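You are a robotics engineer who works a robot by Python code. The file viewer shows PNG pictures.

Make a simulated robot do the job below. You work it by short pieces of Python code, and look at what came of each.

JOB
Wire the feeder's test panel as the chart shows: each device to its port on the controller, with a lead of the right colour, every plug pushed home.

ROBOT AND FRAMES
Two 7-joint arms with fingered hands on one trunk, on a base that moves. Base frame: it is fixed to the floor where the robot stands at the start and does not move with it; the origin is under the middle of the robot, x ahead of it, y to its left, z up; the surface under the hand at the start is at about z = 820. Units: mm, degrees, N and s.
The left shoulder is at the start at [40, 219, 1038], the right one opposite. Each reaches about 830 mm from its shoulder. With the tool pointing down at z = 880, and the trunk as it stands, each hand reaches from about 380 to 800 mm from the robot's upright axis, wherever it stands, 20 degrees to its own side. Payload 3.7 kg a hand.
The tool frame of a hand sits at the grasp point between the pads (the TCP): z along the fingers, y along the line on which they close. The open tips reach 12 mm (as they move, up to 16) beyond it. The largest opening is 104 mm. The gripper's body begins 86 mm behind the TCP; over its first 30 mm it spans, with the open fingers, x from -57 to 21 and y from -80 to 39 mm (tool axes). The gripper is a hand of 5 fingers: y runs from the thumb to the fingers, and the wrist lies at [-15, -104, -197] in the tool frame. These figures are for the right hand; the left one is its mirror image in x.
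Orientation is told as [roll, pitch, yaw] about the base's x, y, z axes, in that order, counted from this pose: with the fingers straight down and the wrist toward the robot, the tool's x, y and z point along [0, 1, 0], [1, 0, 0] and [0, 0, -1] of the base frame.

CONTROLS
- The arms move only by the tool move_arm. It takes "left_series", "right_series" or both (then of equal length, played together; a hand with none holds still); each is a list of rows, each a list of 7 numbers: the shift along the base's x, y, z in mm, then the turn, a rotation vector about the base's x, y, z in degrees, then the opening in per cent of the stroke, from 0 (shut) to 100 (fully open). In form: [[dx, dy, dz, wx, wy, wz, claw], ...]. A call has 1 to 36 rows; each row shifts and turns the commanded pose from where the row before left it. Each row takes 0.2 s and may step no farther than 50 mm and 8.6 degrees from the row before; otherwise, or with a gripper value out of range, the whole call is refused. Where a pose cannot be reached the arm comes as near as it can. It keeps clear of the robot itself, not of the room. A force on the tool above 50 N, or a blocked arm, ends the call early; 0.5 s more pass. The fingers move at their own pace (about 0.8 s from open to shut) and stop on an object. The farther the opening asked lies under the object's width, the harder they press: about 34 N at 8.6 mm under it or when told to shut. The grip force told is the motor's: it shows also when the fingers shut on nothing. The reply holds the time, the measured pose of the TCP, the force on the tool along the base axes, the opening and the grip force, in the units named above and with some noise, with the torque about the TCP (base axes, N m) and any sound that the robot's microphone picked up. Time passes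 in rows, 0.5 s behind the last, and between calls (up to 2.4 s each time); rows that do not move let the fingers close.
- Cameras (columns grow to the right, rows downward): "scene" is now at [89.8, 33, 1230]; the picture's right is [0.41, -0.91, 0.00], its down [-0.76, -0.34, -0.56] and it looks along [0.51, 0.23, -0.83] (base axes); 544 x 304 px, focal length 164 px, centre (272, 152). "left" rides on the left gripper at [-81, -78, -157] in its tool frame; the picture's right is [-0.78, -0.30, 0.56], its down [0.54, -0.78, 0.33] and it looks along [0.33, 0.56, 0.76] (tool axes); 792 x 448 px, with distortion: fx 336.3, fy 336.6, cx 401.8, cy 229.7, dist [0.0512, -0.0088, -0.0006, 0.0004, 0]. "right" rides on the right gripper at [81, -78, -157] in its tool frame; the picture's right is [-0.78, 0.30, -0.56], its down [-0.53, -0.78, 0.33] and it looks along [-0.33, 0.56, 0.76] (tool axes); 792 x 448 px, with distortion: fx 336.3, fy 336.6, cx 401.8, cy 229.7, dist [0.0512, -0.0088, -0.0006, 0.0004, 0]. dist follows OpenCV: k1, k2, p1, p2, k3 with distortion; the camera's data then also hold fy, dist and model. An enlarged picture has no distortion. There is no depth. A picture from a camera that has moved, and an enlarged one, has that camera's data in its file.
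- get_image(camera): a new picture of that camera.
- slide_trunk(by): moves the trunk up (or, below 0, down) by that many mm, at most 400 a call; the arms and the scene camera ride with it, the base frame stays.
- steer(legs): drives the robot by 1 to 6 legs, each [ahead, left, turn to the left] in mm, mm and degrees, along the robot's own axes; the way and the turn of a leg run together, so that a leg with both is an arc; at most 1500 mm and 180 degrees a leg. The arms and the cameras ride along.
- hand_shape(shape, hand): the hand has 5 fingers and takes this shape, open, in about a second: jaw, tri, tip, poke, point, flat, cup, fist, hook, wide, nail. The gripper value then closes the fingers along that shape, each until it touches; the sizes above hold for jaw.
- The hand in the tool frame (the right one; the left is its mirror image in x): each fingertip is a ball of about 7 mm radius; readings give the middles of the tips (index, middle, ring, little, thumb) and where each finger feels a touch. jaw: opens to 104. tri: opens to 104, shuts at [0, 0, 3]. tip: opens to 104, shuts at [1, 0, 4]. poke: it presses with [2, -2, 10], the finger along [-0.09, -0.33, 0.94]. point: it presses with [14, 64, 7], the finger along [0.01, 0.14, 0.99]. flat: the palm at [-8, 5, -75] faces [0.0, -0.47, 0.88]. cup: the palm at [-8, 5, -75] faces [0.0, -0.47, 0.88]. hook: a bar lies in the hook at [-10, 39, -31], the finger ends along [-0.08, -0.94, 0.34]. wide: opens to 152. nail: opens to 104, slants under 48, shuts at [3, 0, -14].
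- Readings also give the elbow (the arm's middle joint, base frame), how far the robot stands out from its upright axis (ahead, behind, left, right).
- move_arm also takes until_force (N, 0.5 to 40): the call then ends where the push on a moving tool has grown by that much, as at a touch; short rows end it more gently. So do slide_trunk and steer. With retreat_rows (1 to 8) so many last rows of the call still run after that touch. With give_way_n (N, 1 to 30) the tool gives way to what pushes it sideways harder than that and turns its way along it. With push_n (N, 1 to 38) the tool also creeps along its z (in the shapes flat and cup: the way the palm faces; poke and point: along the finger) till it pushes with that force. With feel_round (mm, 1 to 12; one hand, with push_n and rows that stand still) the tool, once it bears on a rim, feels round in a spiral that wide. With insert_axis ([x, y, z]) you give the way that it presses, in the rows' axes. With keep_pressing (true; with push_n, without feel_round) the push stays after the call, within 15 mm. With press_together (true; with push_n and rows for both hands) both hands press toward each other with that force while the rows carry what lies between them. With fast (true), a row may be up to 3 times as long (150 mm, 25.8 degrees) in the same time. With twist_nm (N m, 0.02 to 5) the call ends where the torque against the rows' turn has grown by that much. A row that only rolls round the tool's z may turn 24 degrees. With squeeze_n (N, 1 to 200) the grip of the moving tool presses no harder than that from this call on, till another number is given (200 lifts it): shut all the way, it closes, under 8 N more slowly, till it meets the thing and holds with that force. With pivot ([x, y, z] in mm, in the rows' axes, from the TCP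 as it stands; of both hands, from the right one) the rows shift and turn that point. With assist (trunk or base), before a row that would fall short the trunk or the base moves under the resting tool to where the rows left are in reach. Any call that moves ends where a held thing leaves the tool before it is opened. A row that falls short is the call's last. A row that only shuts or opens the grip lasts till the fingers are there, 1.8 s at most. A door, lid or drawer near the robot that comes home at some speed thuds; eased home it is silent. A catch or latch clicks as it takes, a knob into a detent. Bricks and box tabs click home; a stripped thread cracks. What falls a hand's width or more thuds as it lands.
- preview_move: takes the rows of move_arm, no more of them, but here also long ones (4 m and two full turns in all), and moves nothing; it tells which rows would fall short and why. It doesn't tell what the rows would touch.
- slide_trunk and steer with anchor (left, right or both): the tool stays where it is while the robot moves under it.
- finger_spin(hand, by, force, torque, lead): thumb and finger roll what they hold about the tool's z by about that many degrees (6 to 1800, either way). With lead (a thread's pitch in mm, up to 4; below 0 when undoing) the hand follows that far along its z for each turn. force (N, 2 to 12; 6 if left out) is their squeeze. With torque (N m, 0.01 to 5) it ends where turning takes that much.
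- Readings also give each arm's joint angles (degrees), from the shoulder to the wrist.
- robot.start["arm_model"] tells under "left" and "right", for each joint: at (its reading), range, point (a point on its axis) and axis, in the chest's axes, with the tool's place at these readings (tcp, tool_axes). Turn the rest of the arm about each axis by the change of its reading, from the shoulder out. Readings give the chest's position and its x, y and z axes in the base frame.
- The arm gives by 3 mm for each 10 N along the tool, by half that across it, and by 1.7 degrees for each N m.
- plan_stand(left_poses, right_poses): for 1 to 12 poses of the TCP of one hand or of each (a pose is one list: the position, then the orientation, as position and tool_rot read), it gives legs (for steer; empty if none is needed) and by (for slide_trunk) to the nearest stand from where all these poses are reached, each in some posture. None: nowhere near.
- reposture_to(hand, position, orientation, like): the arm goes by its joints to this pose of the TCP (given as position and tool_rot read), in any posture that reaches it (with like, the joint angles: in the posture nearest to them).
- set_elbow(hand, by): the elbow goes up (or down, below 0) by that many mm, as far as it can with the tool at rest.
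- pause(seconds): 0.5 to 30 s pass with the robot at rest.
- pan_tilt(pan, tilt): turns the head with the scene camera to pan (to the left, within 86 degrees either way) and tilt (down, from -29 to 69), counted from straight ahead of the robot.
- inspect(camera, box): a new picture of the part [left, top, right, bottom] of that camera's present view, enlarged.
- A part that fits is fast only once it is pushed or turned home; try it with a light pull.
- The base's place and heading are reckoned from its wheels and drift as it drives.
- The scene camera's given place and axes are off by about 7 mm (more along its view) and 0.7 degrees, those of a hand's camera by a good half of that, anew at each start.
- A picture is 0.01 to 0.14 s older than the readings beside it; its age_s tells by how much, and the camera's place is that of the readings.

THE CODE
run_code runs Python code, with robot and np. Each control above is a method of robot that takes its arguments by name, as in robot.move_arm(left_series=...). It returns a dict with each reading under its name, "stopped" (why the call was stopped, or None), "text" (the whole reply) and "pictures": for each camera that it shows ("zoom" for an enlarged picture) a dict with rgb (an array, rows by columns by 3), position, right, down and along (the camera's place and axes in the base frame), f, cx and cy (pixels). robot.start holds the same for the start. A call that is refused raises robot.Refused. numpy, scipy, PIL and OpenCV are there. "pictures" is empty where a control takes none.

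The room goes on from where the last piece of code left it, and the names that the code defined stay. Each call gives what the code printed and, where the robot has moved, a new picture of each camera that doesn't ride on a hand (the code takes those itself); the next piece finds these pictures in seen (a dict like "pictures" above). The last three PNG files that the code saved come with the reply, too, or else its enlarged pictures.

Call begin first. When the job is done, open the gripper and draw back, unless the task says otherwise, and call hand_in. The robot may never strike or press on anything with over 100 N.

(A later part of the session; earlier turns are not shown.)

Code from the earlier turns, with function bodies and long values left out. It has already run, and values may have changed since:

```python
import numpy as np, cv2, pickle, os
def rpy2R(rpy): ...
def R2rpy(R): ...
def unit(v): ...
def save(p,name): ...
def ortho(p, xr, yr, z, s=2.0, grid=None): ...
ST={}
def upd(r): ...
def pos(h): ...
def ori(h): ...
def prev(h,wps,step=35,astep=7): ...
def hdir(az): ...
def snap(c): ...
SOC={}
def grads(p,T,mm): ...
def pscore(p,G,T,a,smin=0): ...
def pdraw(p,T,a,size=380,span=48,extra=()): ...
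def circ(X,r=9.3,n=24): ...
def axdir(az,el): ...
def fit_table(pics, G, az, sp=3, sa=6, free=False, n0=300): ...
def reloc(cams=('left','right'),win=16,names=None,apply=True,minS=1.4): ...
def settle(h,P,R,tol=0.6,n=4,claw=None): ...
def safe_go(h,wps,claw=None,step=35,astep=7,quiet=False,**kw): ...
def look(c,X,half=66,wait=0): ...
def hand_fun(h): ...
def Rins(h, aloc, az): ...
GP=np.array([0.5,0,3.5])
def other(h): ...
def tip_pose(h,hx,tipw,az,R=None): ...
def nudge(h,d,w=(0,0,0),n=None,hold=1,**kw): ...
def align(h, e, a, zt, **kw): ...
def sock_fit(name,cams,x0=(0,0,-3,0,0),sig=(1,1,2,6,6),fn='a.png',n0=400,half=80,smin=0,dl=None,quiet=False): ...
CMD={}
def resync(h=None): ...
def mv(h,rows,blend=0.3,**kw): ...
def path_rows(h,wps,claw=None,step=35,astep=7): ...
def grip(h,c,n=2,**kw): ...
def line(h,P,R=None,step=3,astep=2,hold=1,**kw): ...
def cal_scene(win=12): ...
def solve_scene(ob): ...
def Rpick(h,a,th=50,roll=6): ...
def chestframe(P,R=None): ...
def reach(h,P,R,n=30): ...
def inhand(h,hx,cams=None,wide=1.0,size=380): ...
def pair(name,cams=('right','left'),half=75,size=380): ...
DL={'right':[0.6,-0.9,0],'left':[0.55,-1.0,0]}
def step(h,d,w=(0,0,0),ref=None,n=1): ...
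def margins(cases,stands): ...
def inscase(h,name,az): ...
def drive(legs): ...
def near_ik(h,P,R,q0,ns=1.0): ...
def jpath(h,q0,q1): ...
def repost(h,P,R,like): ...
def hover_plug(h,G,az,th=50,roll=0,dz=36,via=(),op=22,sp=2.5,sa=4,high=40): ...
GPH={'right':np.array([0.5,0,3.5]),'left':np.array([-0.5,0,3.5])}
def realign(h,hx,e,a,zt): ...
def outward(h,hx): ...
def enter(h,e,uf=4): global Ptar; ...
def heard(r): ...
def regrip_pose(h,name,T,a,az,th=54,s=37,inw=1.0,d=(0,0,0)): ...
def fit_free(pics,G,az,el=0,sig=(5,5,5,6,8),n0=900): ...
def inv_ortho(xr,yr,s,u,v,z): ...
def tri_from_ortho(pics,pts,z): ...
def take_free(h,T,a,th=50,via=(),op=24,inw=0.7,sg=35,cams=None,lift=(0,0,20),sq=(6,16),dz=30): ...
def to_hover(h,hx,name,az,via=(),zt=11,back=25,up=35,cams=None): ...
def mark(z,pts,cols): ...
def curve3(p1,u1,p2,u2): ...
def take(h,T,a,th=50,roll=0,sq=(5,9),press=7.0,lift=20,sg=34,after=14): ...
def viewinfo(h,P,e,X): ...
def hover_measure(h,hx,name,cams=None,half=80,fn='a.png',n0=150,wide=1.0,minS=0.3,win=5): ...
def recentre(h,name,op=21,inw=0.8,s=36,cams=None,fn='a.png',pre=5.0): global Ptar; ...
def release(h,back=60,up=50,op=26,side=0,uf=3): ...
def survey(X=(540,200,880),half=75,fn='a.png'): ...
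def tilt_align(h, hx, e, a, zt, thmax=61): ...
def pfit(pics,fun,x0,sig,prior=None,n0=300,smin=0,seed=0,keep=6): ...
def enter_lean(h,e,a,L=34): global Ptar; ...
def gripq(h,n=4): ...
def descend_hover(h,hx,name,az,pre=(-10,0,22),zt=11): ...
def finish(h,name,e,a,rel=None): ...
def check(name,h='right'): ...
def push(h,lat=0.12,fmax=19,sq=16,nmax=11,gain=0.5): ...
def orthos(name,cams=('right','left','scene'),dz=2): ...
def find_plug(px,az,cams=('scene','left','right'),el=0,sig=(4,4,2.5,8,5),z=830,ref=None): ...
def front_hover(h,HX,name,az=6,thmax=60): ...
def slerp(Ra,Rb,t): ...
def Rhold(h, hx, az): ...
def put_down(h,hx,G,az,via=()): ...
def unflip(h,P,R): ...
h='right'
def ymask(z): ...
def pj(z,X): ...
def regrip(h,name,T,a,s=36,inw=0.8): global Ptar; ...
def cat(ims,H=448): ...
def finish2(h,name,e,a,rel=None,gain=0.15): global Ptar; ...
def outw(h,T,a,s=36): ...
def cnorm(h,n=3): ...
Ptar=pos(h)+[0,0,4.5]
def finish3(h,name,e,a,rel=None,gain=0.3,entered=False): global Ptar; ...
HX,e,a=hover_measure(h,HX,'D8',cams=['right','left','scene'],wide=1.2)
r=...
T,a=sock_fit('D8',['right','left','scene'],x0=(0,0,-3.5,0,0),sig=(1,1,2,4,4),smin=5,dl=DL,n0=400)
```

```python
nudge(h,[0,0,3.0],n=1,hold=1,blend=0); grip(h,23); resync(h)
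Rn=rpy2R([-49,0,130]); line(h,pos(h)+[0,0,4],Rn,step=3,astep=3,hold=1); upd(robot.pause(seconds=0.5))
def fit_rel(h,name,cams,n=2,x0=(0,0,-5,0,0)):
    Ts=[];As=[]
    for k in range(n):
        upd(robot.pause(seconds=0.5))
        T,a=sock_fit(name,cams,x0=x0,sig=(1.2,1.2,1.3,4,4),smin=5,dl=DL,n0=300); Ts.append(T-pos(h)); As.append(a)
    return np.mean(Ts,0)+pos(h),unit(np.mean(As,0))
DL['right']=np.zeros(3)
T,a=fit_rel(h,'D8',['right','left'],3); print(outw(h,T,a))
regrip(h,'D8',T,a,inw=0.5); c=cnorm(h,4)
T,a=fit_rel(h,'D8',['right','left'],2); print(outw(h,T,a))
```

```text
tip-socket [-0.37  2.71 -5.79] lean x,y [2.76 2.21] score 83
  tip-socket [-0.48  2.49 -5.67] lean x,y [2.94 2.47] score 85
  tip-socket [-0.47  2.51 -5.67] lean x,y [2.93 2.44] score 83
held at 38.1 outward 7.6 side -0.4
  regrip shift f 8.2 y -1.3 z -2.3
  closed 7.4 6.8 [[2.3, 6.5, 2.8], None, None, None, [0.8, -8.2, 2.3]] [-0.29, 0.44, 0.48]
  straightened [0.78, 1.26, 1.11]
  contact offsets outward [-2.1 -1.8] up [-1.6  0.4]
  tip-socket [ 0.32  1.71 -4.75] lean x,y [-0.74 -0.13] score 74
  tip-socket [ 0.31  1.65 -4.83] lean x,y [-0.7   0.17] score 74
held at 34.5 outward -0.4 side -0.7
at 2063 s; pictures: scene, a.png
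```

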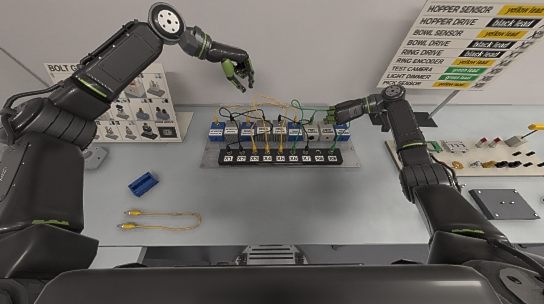

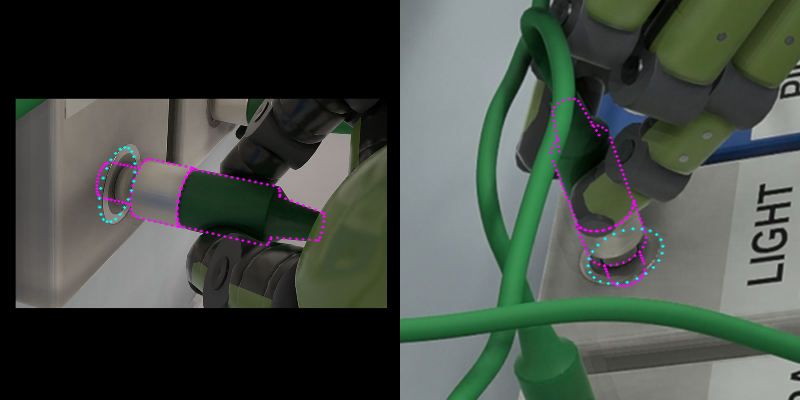

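```python
f_=hdir(40)
for k in range(3):
    if -1.25<c<0.3: break
    sh=np.clip((c+0.5)*2.0,-3,3); print('  reshift',round(sh,1))
    grip(h,21); nudge(h,sh*f_,n=1,hold=1,blend=0)
    for q in (6,16): r=grip(h,0,n=3,squeeze_n=q)
    print('  closed',r[h+'_grip_width'],r[h+'_gripper_force'],r[h+'_mean force']); c=cnorm(h,4)
T,a=fit_rel(h,'D8',['right','left'],1); print(outw(h,T,a))
lean=-a[:2]/-a[2]
if -1.25<c<0.3:
    if np.linalg.norm(lean)>0.03: nudge(h,np.r_[-0.9*lean*31,0],n=1,hold=1,blend=0)
    Ptar=pos(h)+[0,0,4.5]
    ok=push(h,lat=0.1,gain=0.3,sq=18,nmax=8,fmax=15.5); print(ok,ST.get(h+'_touch'))
    if ok: release(h,back=60,up=50,op=23)
check('D8')
```

```text
reshift -2.9
  closed 4.8 15.9 [-0.92, 0.55, 0.98]
  contact offsets outward [0.9 0.9] up [-0.1  0. ]
  reshift 2.8
  closed 6.2 16.4 [0.09, 0.4, -0.16]
  contact offsets outward [-0.4 -1.2] up [ 1.  -0.2]
  tip-socket [ 0.02  1.45 -5.38] lean x,y [0.79 3.21] score 74
held at 32.9 outward 0.6 side 1.0
  push -4.8:2.7(1.1,0.5) -6.2:4.3(0.8,0.6) -6.6:6.5(1.7,0.2) -7.9:8.4(1.2,1.1) -9.5:10.7(1.7,0.5) -10.3:11.9(1.7,0.9) -14.5:10.8(1.7,1.6) ['heard: snap'] | w 5.4 
True [[0.5, 7.5, 2.7], None, None, None, [-1.0, -4.9, 1.5]]
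  seat force [0.06, 1.89, 11.0] unloaded [0.34, 1.77, 2.01] 
  clear [0.4, -0.8, 1.1]
at 2094 s; pictures: scene, a.png, b.png
```

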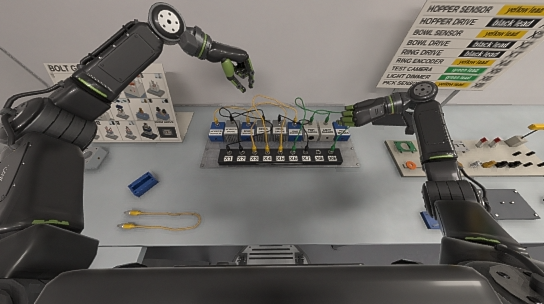

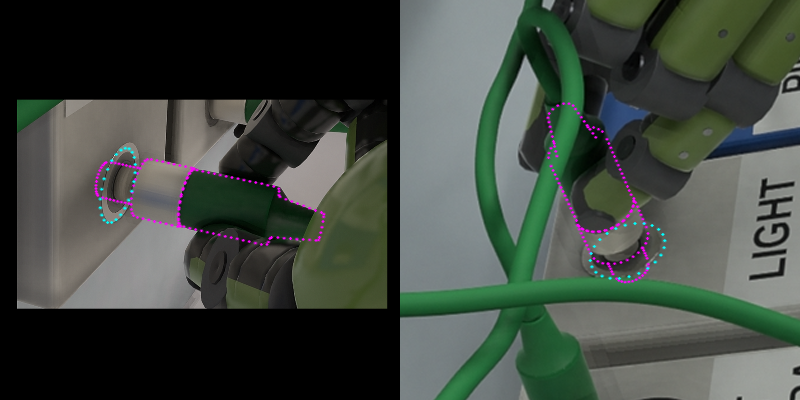

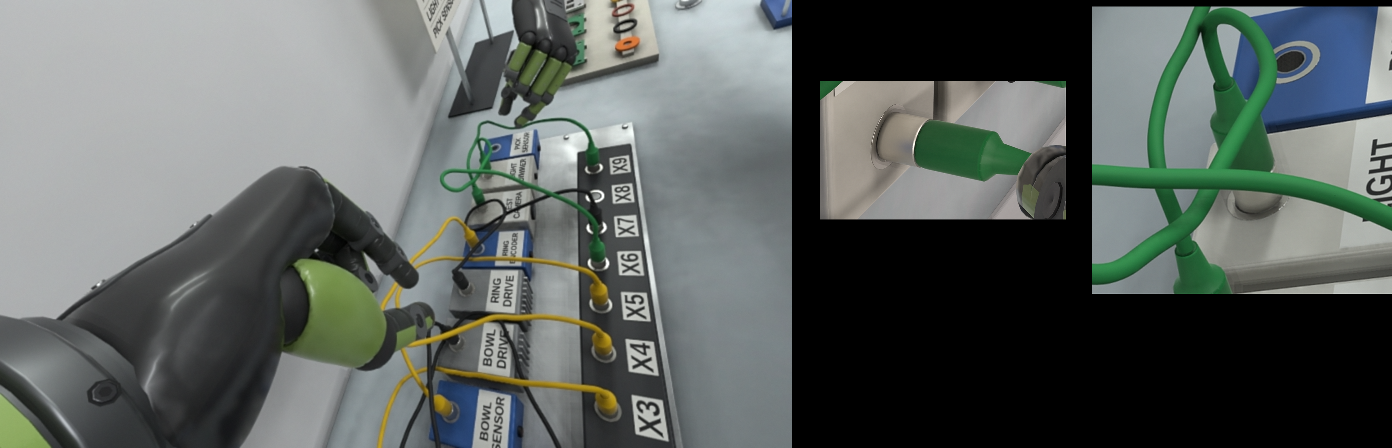

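```python
r=line(h,CMD[h][0]+[-30,-10,120],step=8,hold=0,until_force=3); print(r['stopped'],pos(h))
safe_go(h,[(np.array([470,-80,1070.]),rpy2R([-20,0,85]))],step=25,quiet=True)
safe_go('left',[(np.array([545,420,1110.]),rpy2R([-12,-12,-55]))],step=30,quiet=True)
drive([[-130,60,0]])
IM=reloc(cams=('left','right'),win=9)
ob,_=cal_scene(win=9); solve_scene(ob)
print(pos(h),pos('left'),ST[h+'_joint angles'],ST['left_joint angles'])
zs2=look('scene',[260,480,825],70)
save(ortho(zs2,(120,420),(250,720),823,2,50),'c.png')
for yaw in (20,45,70):
    Rk=rpy2R([0,0,yaw]); print('R',yaw,prev(h,[(np.array([300,200,1000.]),Rk),(np.array([227,418,900.]),Rk),(np.array([227,418,831.]),Rk),(np.array([300,100,831.]),Rk)],30,7)['text'].split('\n')[0][:200])
for yaw in (-20,-45,-70):
    Rk=rpy2R([0,0,yaw]); print('L',yaw,prev('left',[(np.array([300,420,1000.]),Rk),(np.array([227,418,900.]),Rk),(np.array([227,418,831.]),Rk),(np.array([300,100,831.]),Rk)],30,7)['text'].split('\n')[0][:200])
```

```text
None [ 575.8  -95.3 1063.9]
drive None [-105.4, 188.7, 4.9] []
left [-0.79 -0.98  0.  ] 14
right [ 0.6  -1.86  0.  ] 9
reloc [-0.53 -1.09 -0.08] n 12 res 0.6793398498872021
scene cal [ 2.42 -8.05 -7.73 -0.59  0.36  0.38] 13 0.10501684171293277
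[ 338.6  -31.7 1071.4] [ 412.3  467.3 1110.8] [42.6, 59.4, -13.0, 119.3, 93.1, -88.7, -41.4] [83.2, 52.2, -61.1, 75.2, 117.9, -78.2, -33.6]
R 20 every row is in reach
R 45 every row is in reach
R 70 every row is in reach
L -20 every row is in reach
L -45 every row is in reach
L -70 every row is in reach
at 2106 s; pictures: scene, c.png
```

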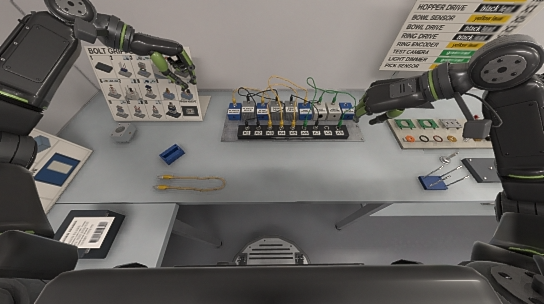

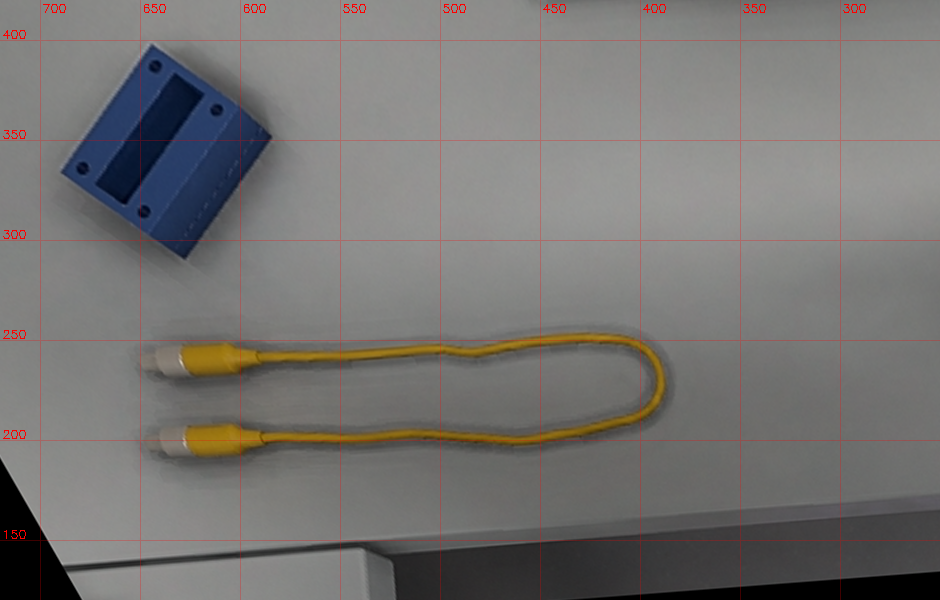

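```python
Rk=rpy2R([0,0,20])
safe_go(h,[(np.array([300,200,1000.]),Rk),(np.array([229,424,890.]),Rk),(np.array([229,424,868.]),Rk)],claw=8,step=30)
zz=look(h,[228,424,822],110,wait=0.5)
save(ortho(zz,(170,290),(360,500),822,3,20),'a.png'); print(pos(h),ST[h+'_fingertips'])
```

```text
right t 2111.1 P [227.2, 425.2, 865.4] rpy [0.1, 0.4, 20.0] F [0.3, -0.6, -0.9] T [-0.02, 0.01, -0.03] w 7.7 gf 0.0 q [63.3, -13.7, -92.4, 91.8, 27.2, -93.7, 87.2] 
   > right joints allow a turn about the tool's z of: [20.0, -140.0]
   elbow [218.1, 91.2, 1052.1]
[227.2 425.2 865.4] [[0.9, 11.1, 4.6], [-8.2, -3.5, -46.6], [-24.9, -7.1, -54.0], [-36.1, -8.1, -62.6], [-0.1, -12.8, 2.7]]
at 2112 s; pictures: scene, a.png
```

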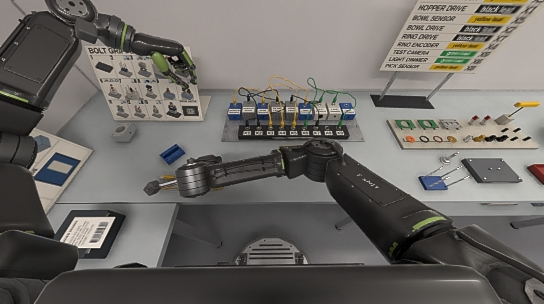

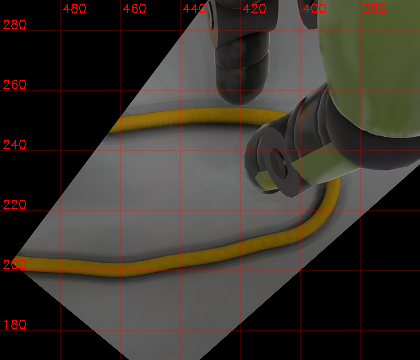

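```python
line(h,[228,428,843],Rk,step=6,hold=0)
r=line(h,[228,428,826],Rk,step=2,hold=0,until_force=2); zt=pos(h)[2]; print('touch',pos(h),r['stopped'] is not None,r.get(h+'_touch'))
zd=zt+1.0
line(h,[228,428,zd],Rk,step=2,hold=1)
O=[]
for W in ([245,350],[275,240],[300,120],[318,0],[345,-135]):
    r=line(h,W+[zd],Rk,step=10,hold=0); F=r[h+'_wrist_force']; print(pos(h),F)
    if F[2]>3: zd+=0.6
    if W[1] in (240,0):
        zs2=look('scene',[300,250,825],90); O.append(ortho(zs2,(170,460),(-200,650),823,1.0,50))
line(h,[343,-125,zd+3],Rk,step=5,hold=0); line(h,[343,-125,zd+40],Rk,step=8,hold=0); line(h,[343,-140,zd+130],Rk,step=25,hold=1)
upd(robot.pause(seconds=0.5))
zs2=look('scene',[320,50,825],90); O.append(ortho(zs2,(170,460),(-200,650),823,1.0,50))
save(np.concatenate(O,0),'a.png')
```

```text
touch [227.7 426.7 832.6] True [None, None, None, None, [3.6, -16.1, 12.0]]
[244.1 348.7 834.3] [0.1, 0.6, 2.3]
[274.3 240.3 835.7] [0.2, 0.8, 1.5]
[299.3 122.2 836.1] [0.1, 0.9, 4.3]
[317.4  -0.8 835.7] [1.0, 1.2, 3.1]
[ 343.9 -134.2  834.5] [0.0, 0.8, 2.9]
at 2136 s; pictures: scene, a.png
```

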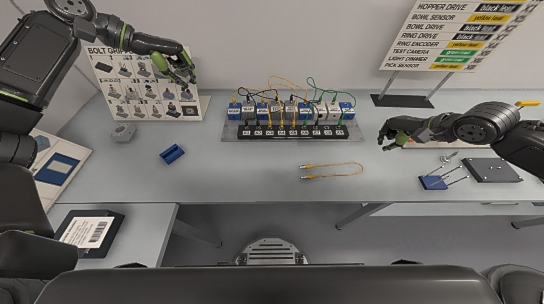

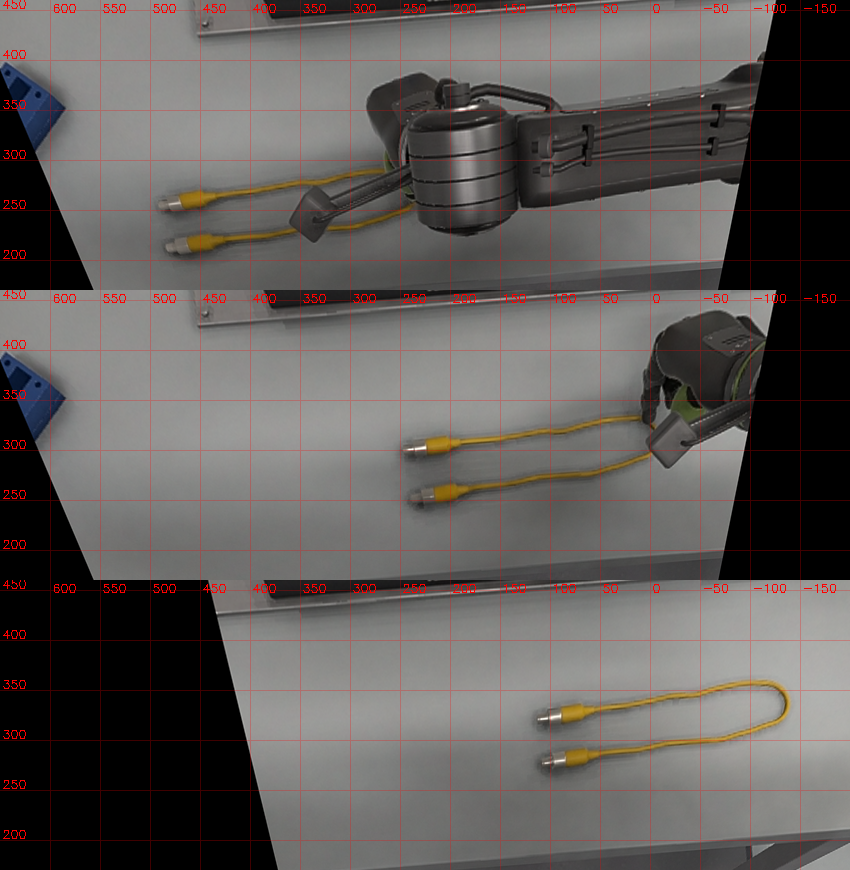

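```python
safe_go('left',[(np.array([485,265,1085.]),rpy2R([-15,-8,-55]))],step=30,quiet=True)
Rp=Rpick(h,hdir(100),50,0)
safe_go(h,[(np.array([330,20,960.]),Rp)],claw=22,step=25)
el=ST[h+'_elbow'][2]
if el>1080:
    r=upd(robot.set_elbow(hand=h,by=float(1050-el))); print(r[h+'_joint angles'],r[h+'_elbow'],r['stopped']); upd(robot.pause(seconds=0.5)); resync(h)
T,a,im=hover_plug('right',[327,78],100,sp=4,high=40)
Rp=Rpick(h,a,50,0); Pg=T-34*a-Rp@GP
print(prev(h,[(Pg+[0,0,-5],Rp)],5,3)['text'][:200])
save(cat([im,snap('left')['rgb']],380),'a.png')
```

```text
right t 2140.4 P [329.3, 21.7, 959.3] rpy [40.1, 0.1, 10.1] F [0.8, 1.0, 0.9] T [-0.02, -0.02, 0.01] w 21.7 gf 0.0 q [82.2, 81.9, -99.4, 123.7, 84.1, -24.3, 48.5] 
   > right joints allow a turn about the tool's z of: [180.0, 0.0]
   elbow [44.0, -332.2, 1177.6]
[7.5, 64.0, -10.7, 123.6, 77.3, -50.8, 41.3] [14.2, -304.9, 1051.9] None
plug [324.06  80.46 100.02] score 59 q [3.4, 52.2, -22.1, 121.2, 58.1, -44.7, 43.1] elbow [4.3, -267.0, 989.5]
every row is in reach
right fingertips at the last pose, as now bent (base frame): [[341.0, 82.0, 823.0], [328.0, 39.0, 856.0], [327.0, 21.0, 852.0], [328.0, 8.0, 850.0], [305.0, 75.0, 824.0]]
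at 2146 s; pictures: scene, a.png
```

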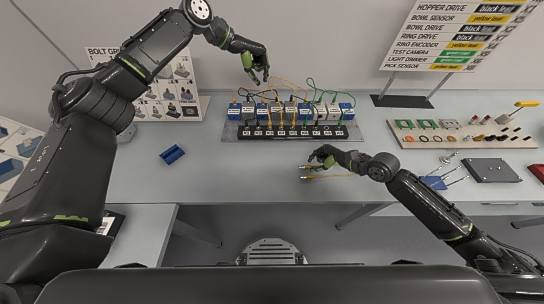

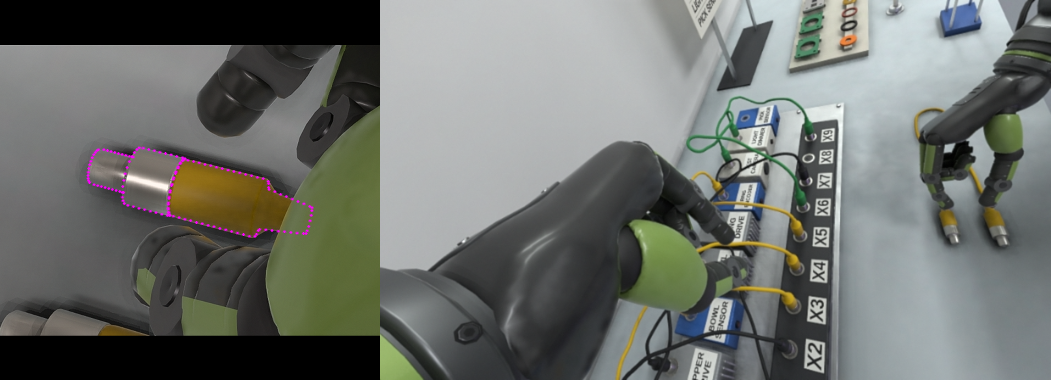

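```python
ok=take('right',T,a,after=20)
print(ok)
sp=gripq('right',3)
HX,ims=inhand('right',[0,0.3,5,50,0],cams=['right'])
if ok and sp>13.3:
    P,R=tip_pose(h,HX,SOC['X8']+[-60,0,60],6)
    Rs=ori(h); Ps=pos(h)
    safe_go(h,[(Ps+[5,-10,70],Rs),(np.array([380,10,975.]),slerp(Rs,R,0.5)),(P,R)],step=18,astep=6)
    HX,i2=inhand(h,HX,cams=['right','left'],wide=1.6); ims+=i2
pl,pr_,zs=survey((420,-20,860),65)
save(cat(ims,340),'c.png')
```

```text
touch at [324.7  76.6 832.7] rel [ 0.01 -0.28  1.84] True rot err [-0.1  -0.02  0.08]
pressed [ 0.41 -1.18  2.24] F 7.0 [None, None, None, None, [-4.7, -20.8, 11.6]]
closed 5 8.3 5.5 [[0.1, 7.8, 6.5], None, None, None, [-0.4, -10.4, 6.7]] [-0.89, -1.01, 5.98]
closed 9 8.9 9.1 [[-0.4, 7.6, 6.4], None, None, None, [0.9, -7.3, 4.0]] [-0.25, -0.1, 4.8]
lifted 8.2 4.1 [1.1, 11.5, 4.6] [0.8, -12.6, 2.9] 
firm 7.8 8.7 [[1.2, 7.8, 3.8], None, None, None, [0.7, -7.3, 2.9]]
True
  contacts [1.17 6.6  4.13] [ 1.13 -7.2   3.  ] span 13.8 gf 8.7
in hand [-1.37  0.16  7.51 51.08 -0.39] score 43 outward 4.8 held at 34.5 w 7.8 gf 9.3
right t 2165.4 P [442.2, -9.0, 952.7] rpy [-51.2, -0.7, 95.7] F [-0.7, -0.1, 0.0] T [0.03, 0.0, 0.02] w 7.7 gf 9.0 q [27.1, 61.7, -30.4, 110.7, 83.2, -39.6, -83.0] 
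   > right_touch: [[0.8, 7.2, 3.8], -, -, -, [2.1, -6.8, 3.3]]
   > right joints allow a turn about the tool's z of: [100.0, -210.0]
   elbow [67.5, -291.0, 1054.8]
in hand [-0.33 -0.43  5.43 51.1   2.45] score 109 outward 3.1 held at 33.8 w 7.7 gf 9.1
at 2166 s; pictures: scene, a.png, b.png, c.png
```

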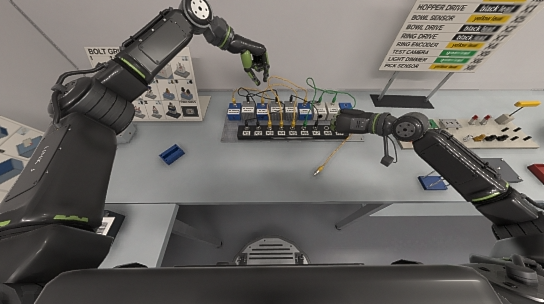

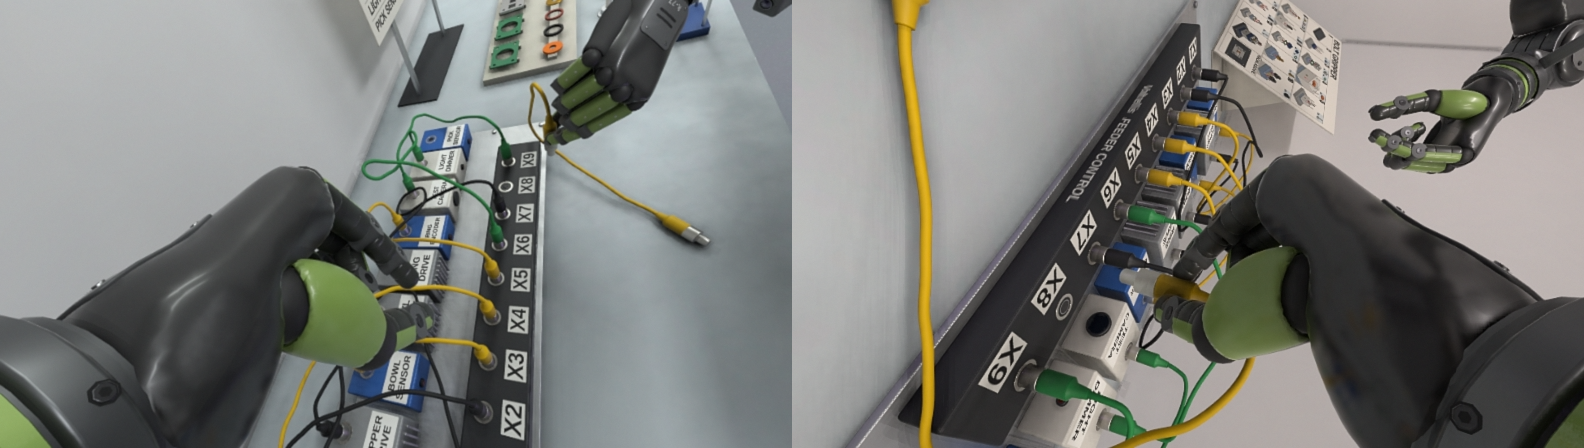

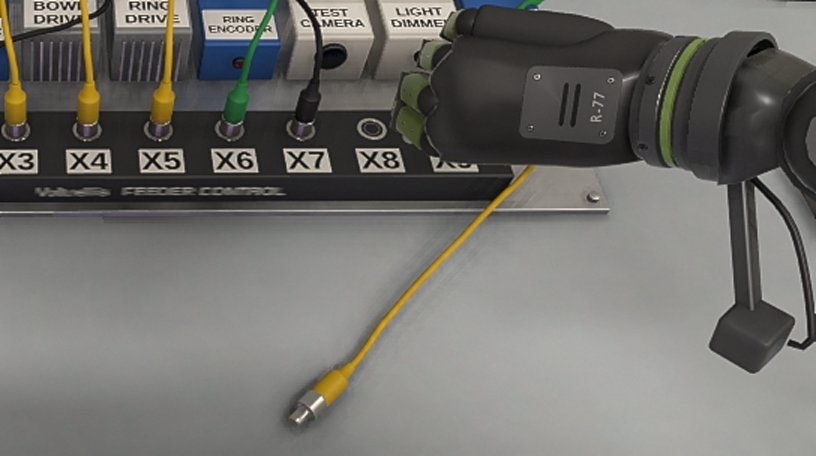

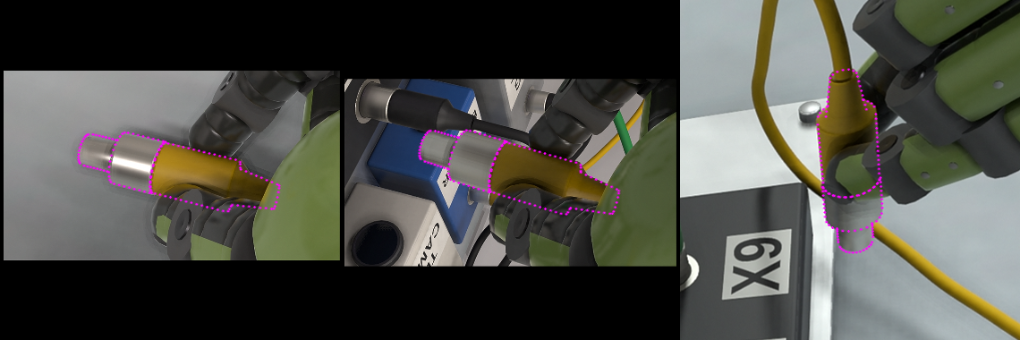

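```python
HX,e,a=front_hover(h,HX,'X8')
if np.hypot(a[0],a[1])>0.04 or np.hypot(e[0],e[1])>1.5:
    realign(h,HX,e,a,7); HX,e,a=hover_measure(h,HX,'X8',wide=1.2)
save(cat([look('left',SOC['X8']+[0,0,12],40)['rgb'],snap('left')['rgb']],380),'b.png'); print(ST[h+'_joint angles'])
```

```text
ring right 3.93 [ 1.93 -1.47]  ring left 5.05 [0.46 0.08]
  hx [-0.99 -1.    5.98 50.41  0.99] score 89 tip-socket [-1.17  0.38 11.4 ] axis [ 0.02 -0.02 -1.  ]
  outward 3.7 held at 34.0
[34.5, 49.8, -35.0, 91.9, 85.9, -44.3, -99.6]
at 2171 s; pictures: scene, a.png, b.png
```

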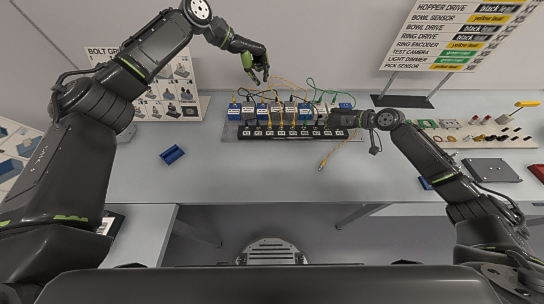

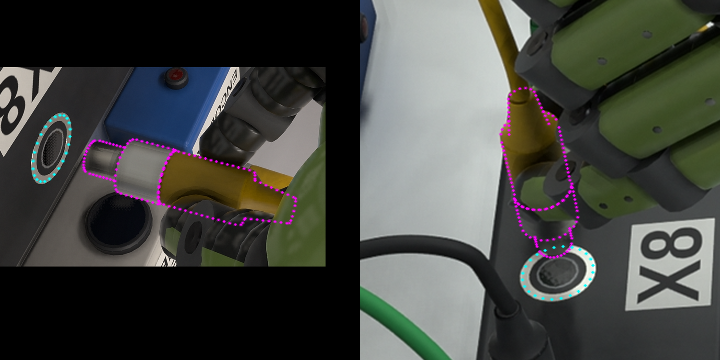

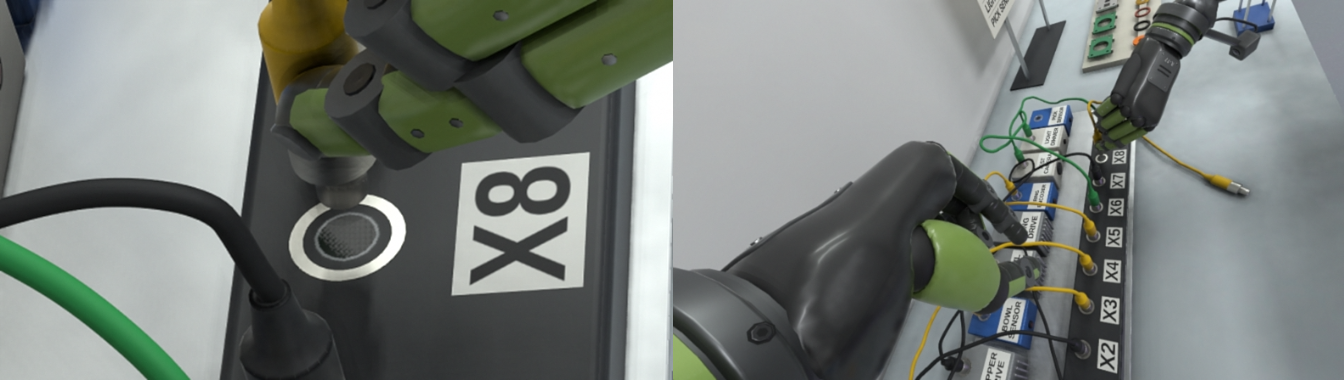

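```python
def finish4(h,name,e,rel=None):
    global Ptar
    grip(h,0,n=1,squeeze_n=13); d=enter(h,e)
    for k in range(4):
        r=grip(h,0,n=2); F=r[h+'_mean force'][2]
        if F>4.3: break
        nudge(h,[0,0,-1.5],n=1,hold=0,blend=0)
    dz=(pos(h)-Ptar)[2]; print('  pre-push',r[h+'_mean force'],round(dz,1))
    T,a=sock_fit(name,[h,other(h)],x0=(0,0,-3.5,0,0),sig=(1.2,1.2,2,4,4),smin=5,dl=DL,n0=400)
    if dz>-5 or (T-SOC[name])[2]>-3: print('NOT DEEP ENOUGH'); return False
    nudge(h,[0,0,0.6*F],n=1,hold=1,blend=0); grip(h,21); resync(h)
    T,a=fit_rel(h,name,[h,other(h)],1); print(outw(h,T,a))
    regrip(h,name,T,a,inw=0.4); c=cnorm(h,4)
    f=ori(h)[:,2].copy(); f[2]=0; f=unit(f)
    for k in range(3):
        if -1.25<c<0.3: break
        sh=np.clip((c+0.5)*1.3,-2.5,2.5); print('  reshift',round(sh,1))
        grip(h,21); nudge(h,sh*f,n=1,hold=1,blend=0)
        for q in (6,16): r=grip(h,0,n=3,squeeze_n=q)
        print('  closed',r[h+'_grip_width'],r[h+'_gripper_force']); c=cnorm(h,4)
    if not -1.4<c<0.4: return False
    T,a=fit_rel(h,name,[h,other(h)],1); lean=-a[:2]/-a[2]
    if np.linalg.norm(lean)>0.03: nudge(h,np.r_[-0.9*lean*31,0],n=1,hold=1,blend=0)
    Ptar=pos(h)+[0,0,4.5]
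    ok=push(h,lat=0.1,gain=0.3,sq=18,nmax=8,fmax=15.5)
    if ok and rel is not None: release(h,**rel)
    return ok
ok=finish4(h,'X8',e,rel=dict(back=60,up=50,op=23)); print(ok)
check('X8')
```

```text
above [1.23 0.08 3.1 ] 7.8
  entered [-0.17  0.68 -5.3 ] stopped True [-0.3, 0.9, 2.1] 6.4 5.0
  pre-push [-0.35, 2.59, 5.57] -3.0
  tip-socket [ 0.85  2.2  -7.09] lean x,y [0.39 6.99] score 61
NOT DEEP ENOUGH
False
at 2180 s; pictures: scene, a.png, b.png
```

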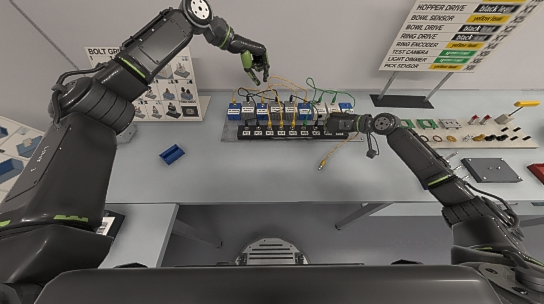

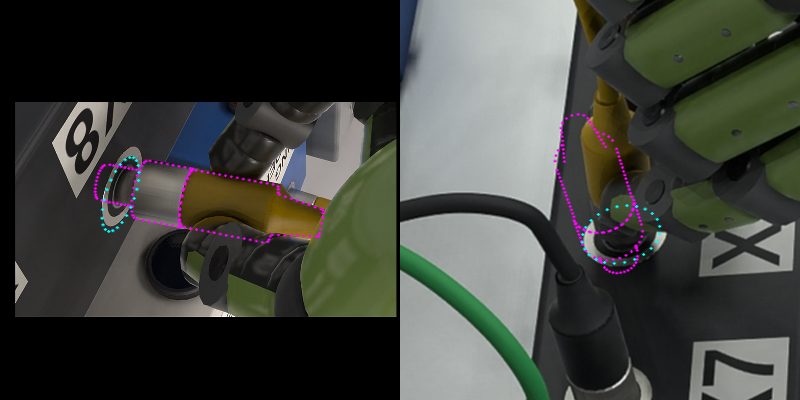

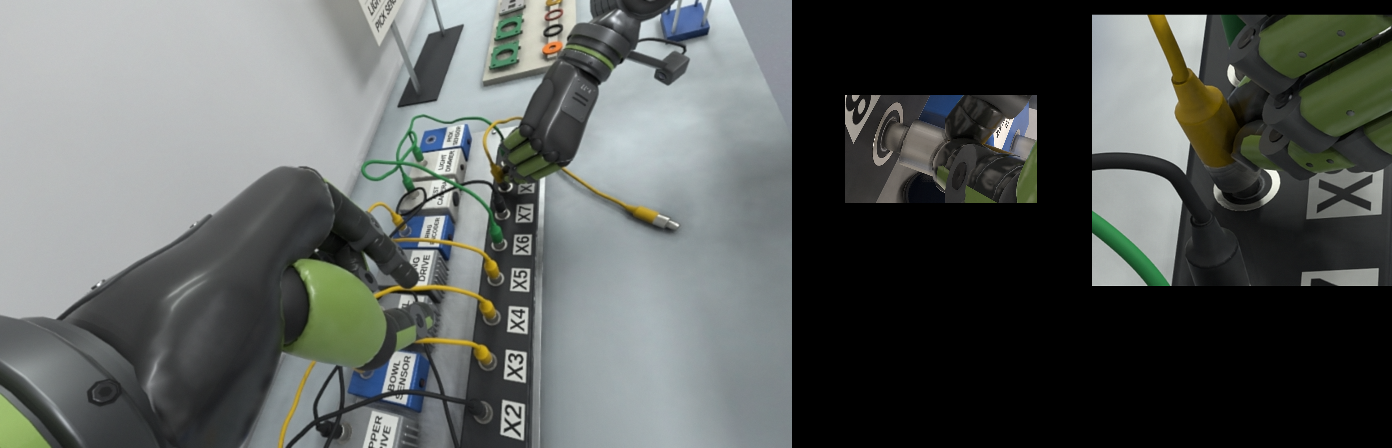

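```python
r=upd(robot.pause(seconds=0.5)); print(r[h+'_mean force'],r[h+'_fingertips'][0],r[h+'_fingertips'][4],r.get(h+'_touch'),pos(h),CMD[h][0],r[h+'_gripper_force'])
T,a=sock_fit('X8',['right','left'],x0=(0,0,-3,10,0),sig=(1.2,1.2,1.5,6,6),smin=0,dl=DL,n0=600); print(outw(h,T,a))
save(cat([look('left',SOC['X8']+[0,-20,22],60)['rgb'],snap('right')['rgb']],448),'b.png')
```

```text
[-4.34, -0.88, 0.51] [2.5, 6.1, 3.9] [2.7, -5.6, 1.7] [[-0.9, 5.5, 7.9], None, None, None, [-1.3, -3.4, 6.5]] [504.3  -8.  885.3] [506.67  -8.27 883.6 ] 6.7
  tip-socket [-0.4   1.08 -0.91] lean x,y [10.83  2.38] score 70
held at 25.7 outward 10.4 side 1.0
at 2180 s; pictures: scene, a.png, b.png
```

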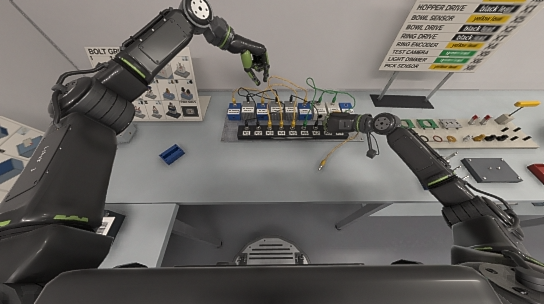

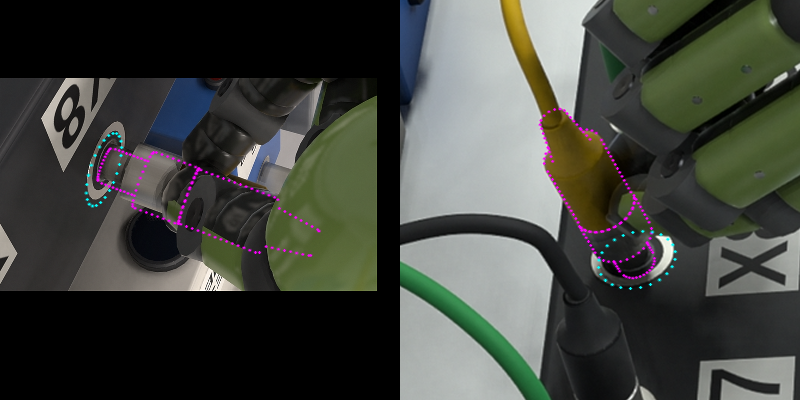

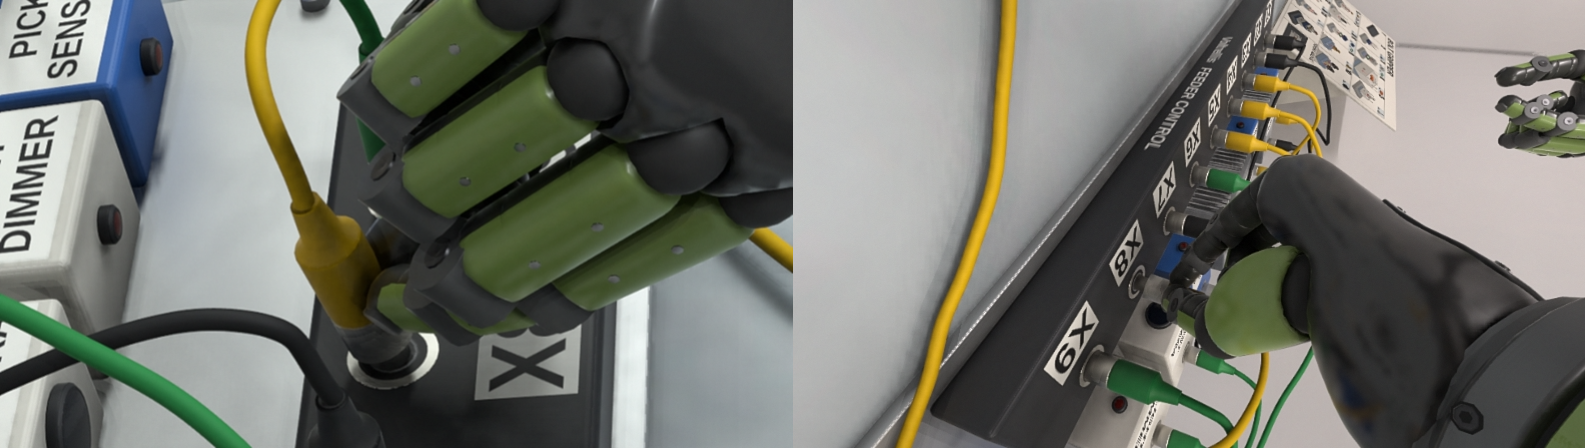

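```python
r=grip(h,19); resync(h); print(r[h+'_mean force'],r.get(h+'_touch'))
T,a=sock_fit('X8',['right','left'],x0=(0,0,-2.5,6,1),sig=(1.2,1.2,1.5,5,5),smin=0,dl=DL,n0=600); print(outw(h,T,a))
if a[2]<-0.92 and np.linalg.norm((T-SOC['X8'])[:2])<4:
    R=ori(h); f_=R[:,2].copy(); f_[2]=0; f_=unit(f_)
    G=T-35*a; P=G-R@GPH[h]+0.0*f_; print('shift',P-pos(h))
    line(h,P,CMD[h][1],step=2.5,hold=1)
    for q in (5,11): r=grip(h,0,n=3,squeeze_n=q)
    print(r[h+'_grip_width'],r[h+'_gripper_force'],r.get(h+'_touch'),r[h+'_mean force'])
    c=cnorm(h,3)
    T,a=sock_fit('X8',['right','left'],x0=np.r_[T-SOC['X8'],np.degrees(np.arctan(-a[:2]/-a[2]))],sig=(0.8,0.8,1.0,3,3),smin=0,dl=DL,n0=400,fn='b.png')
```

```text
[-0.67, -0.13, 0.05] None
  tip-socket [-0.46  2.1  -4.46] lean x,y [4.76 2.24] score 84
held at 29.6 outward 6.3 side 1.6
shift [7.31 2.9  4.77]
7.4 11.3 [[1.8, 7.4, 4.4], None, None, None, [-0.6, -8.2, 2.6]] [0.09, 0.07, 0.1]
  contact offsets outward [-0.2 -0.5] up [ 0.1 -0.8]
  tip-socket [ 1.42  0.93 -4.58] lean x,y [4.79 4.51] score 85
at 2188 s; pictures: scene, a.png, b.png
```

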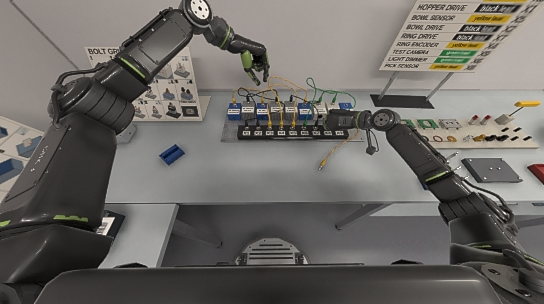

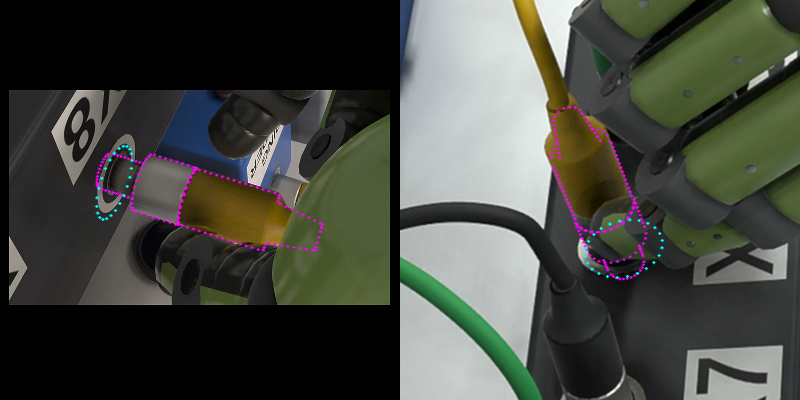

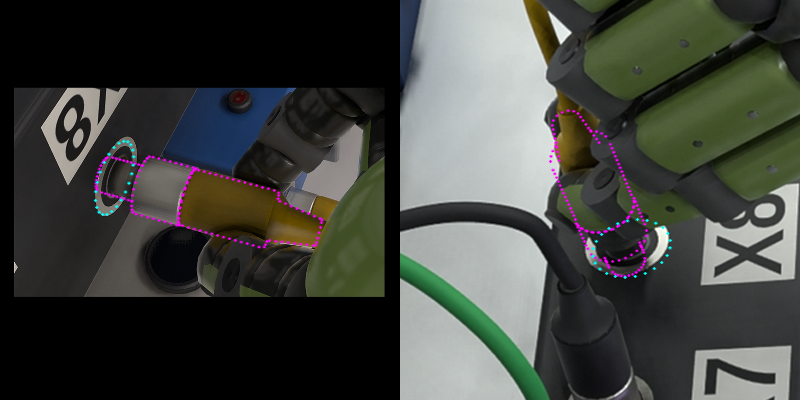

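```python
grip(h,0,n=2,squeeze_n=16)
r=nudge(h,[-2.8,-2.0,-0.5],n=2,hold=2,blend=0); print(r[h+'_mean force'])
T,a=fit_rel(h,'X8',['right','left'],2,x0=(0.5,1,-4.5,1,1)); c=cnorm(h,2)
lean=-a[:2]/-a[2]
if np.linalg.norm(lean)>0.03: nudge(h,np.r_[-0.8*lean*31,0],n=1,hold=1,blend=0)
Ptar=pos(h)+[0,0,4.5]
ok=push(h,lat=0.1,gain=0.3,sq=18,nmax=8,fmax=15.5); print(ok,ST.get(h+'_touch'))
if ok: release(h,back=60,up=50,op=23)
check('X8')
```

```text
[0.92, 2.98, 2.96]
  tip-socket [ 0.9   0.51 -5.49] lean x,y [1.51 5.48] score 73
  tip-socket [ 0.69  2.2  -5.72] lean x,y [1.02 4.14] score 74
  contact offsets outward [ 1.3 -1.3] up [-0.3  0.1]
  push -7.0:4.2(0.3,0.9) -7.8:5.6(0.5,0.9) -7.4:8.0(1.1,1.1) -9.9:9.3(1.4,1.0) -11.6:9.5(2.2,0.9) ['heard: snap'] | w 6.7 
True [[1.1, 7.0, 4.2], None, None, None, [0.4, -6.8, 3.5]]
  seat force [0.44, 1.85, 9.2] unloaded [-1.15, 0.65, 0.21] 
  clear [0.5, 0.8, -0.4]
at 2205 s; pictures: scene, a.png, b.png
```

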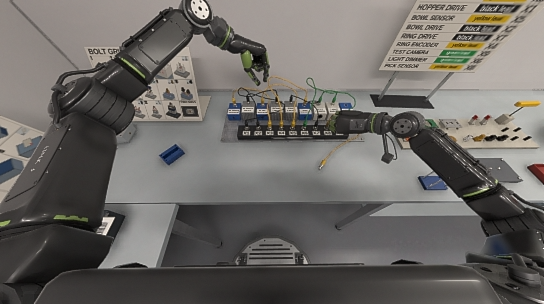

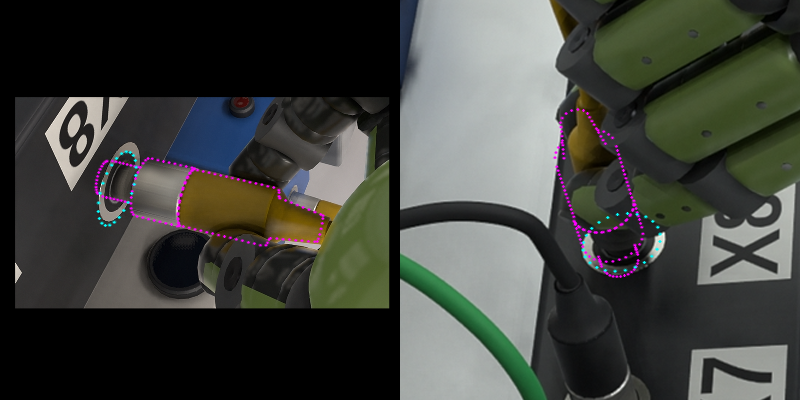

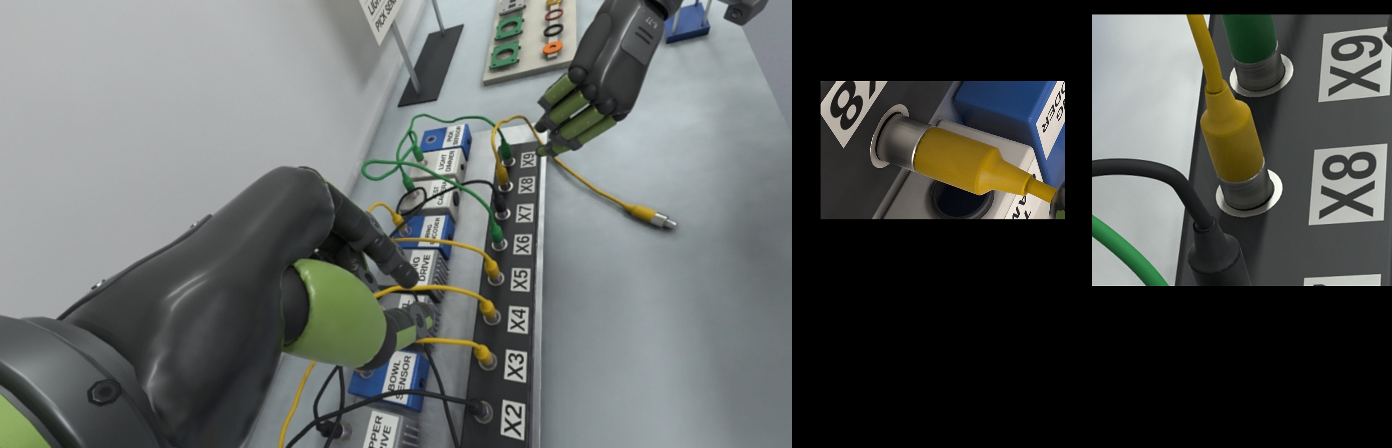

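```python
r=line(h,CMD[h][0]+[-30,0,90],step=8,hold=0,until_force=3); print(r['stopped'],pos(h))
safe_go(h,[(np.array([380,-100,1020.]),rpy2R([0,0,70]))],step=25,quiet=True)
pl,pr_,zs=survey((480,-50,870),60)
T,a,x,ims=find_plug([324,163],135,cams=('scene','left','right'),sig=(5,5,2.5,8,5))
save(cat(ims,300),'c.png')
```

```text
None [ 423.8  -16.1 1025.6]
plug [346.96  15.88 826.63 148.73   0.3 ] score 151 tip [317.9   33.53 826.81]
at 2212 s; pictures: scene, a.png, b.png, c.png
```

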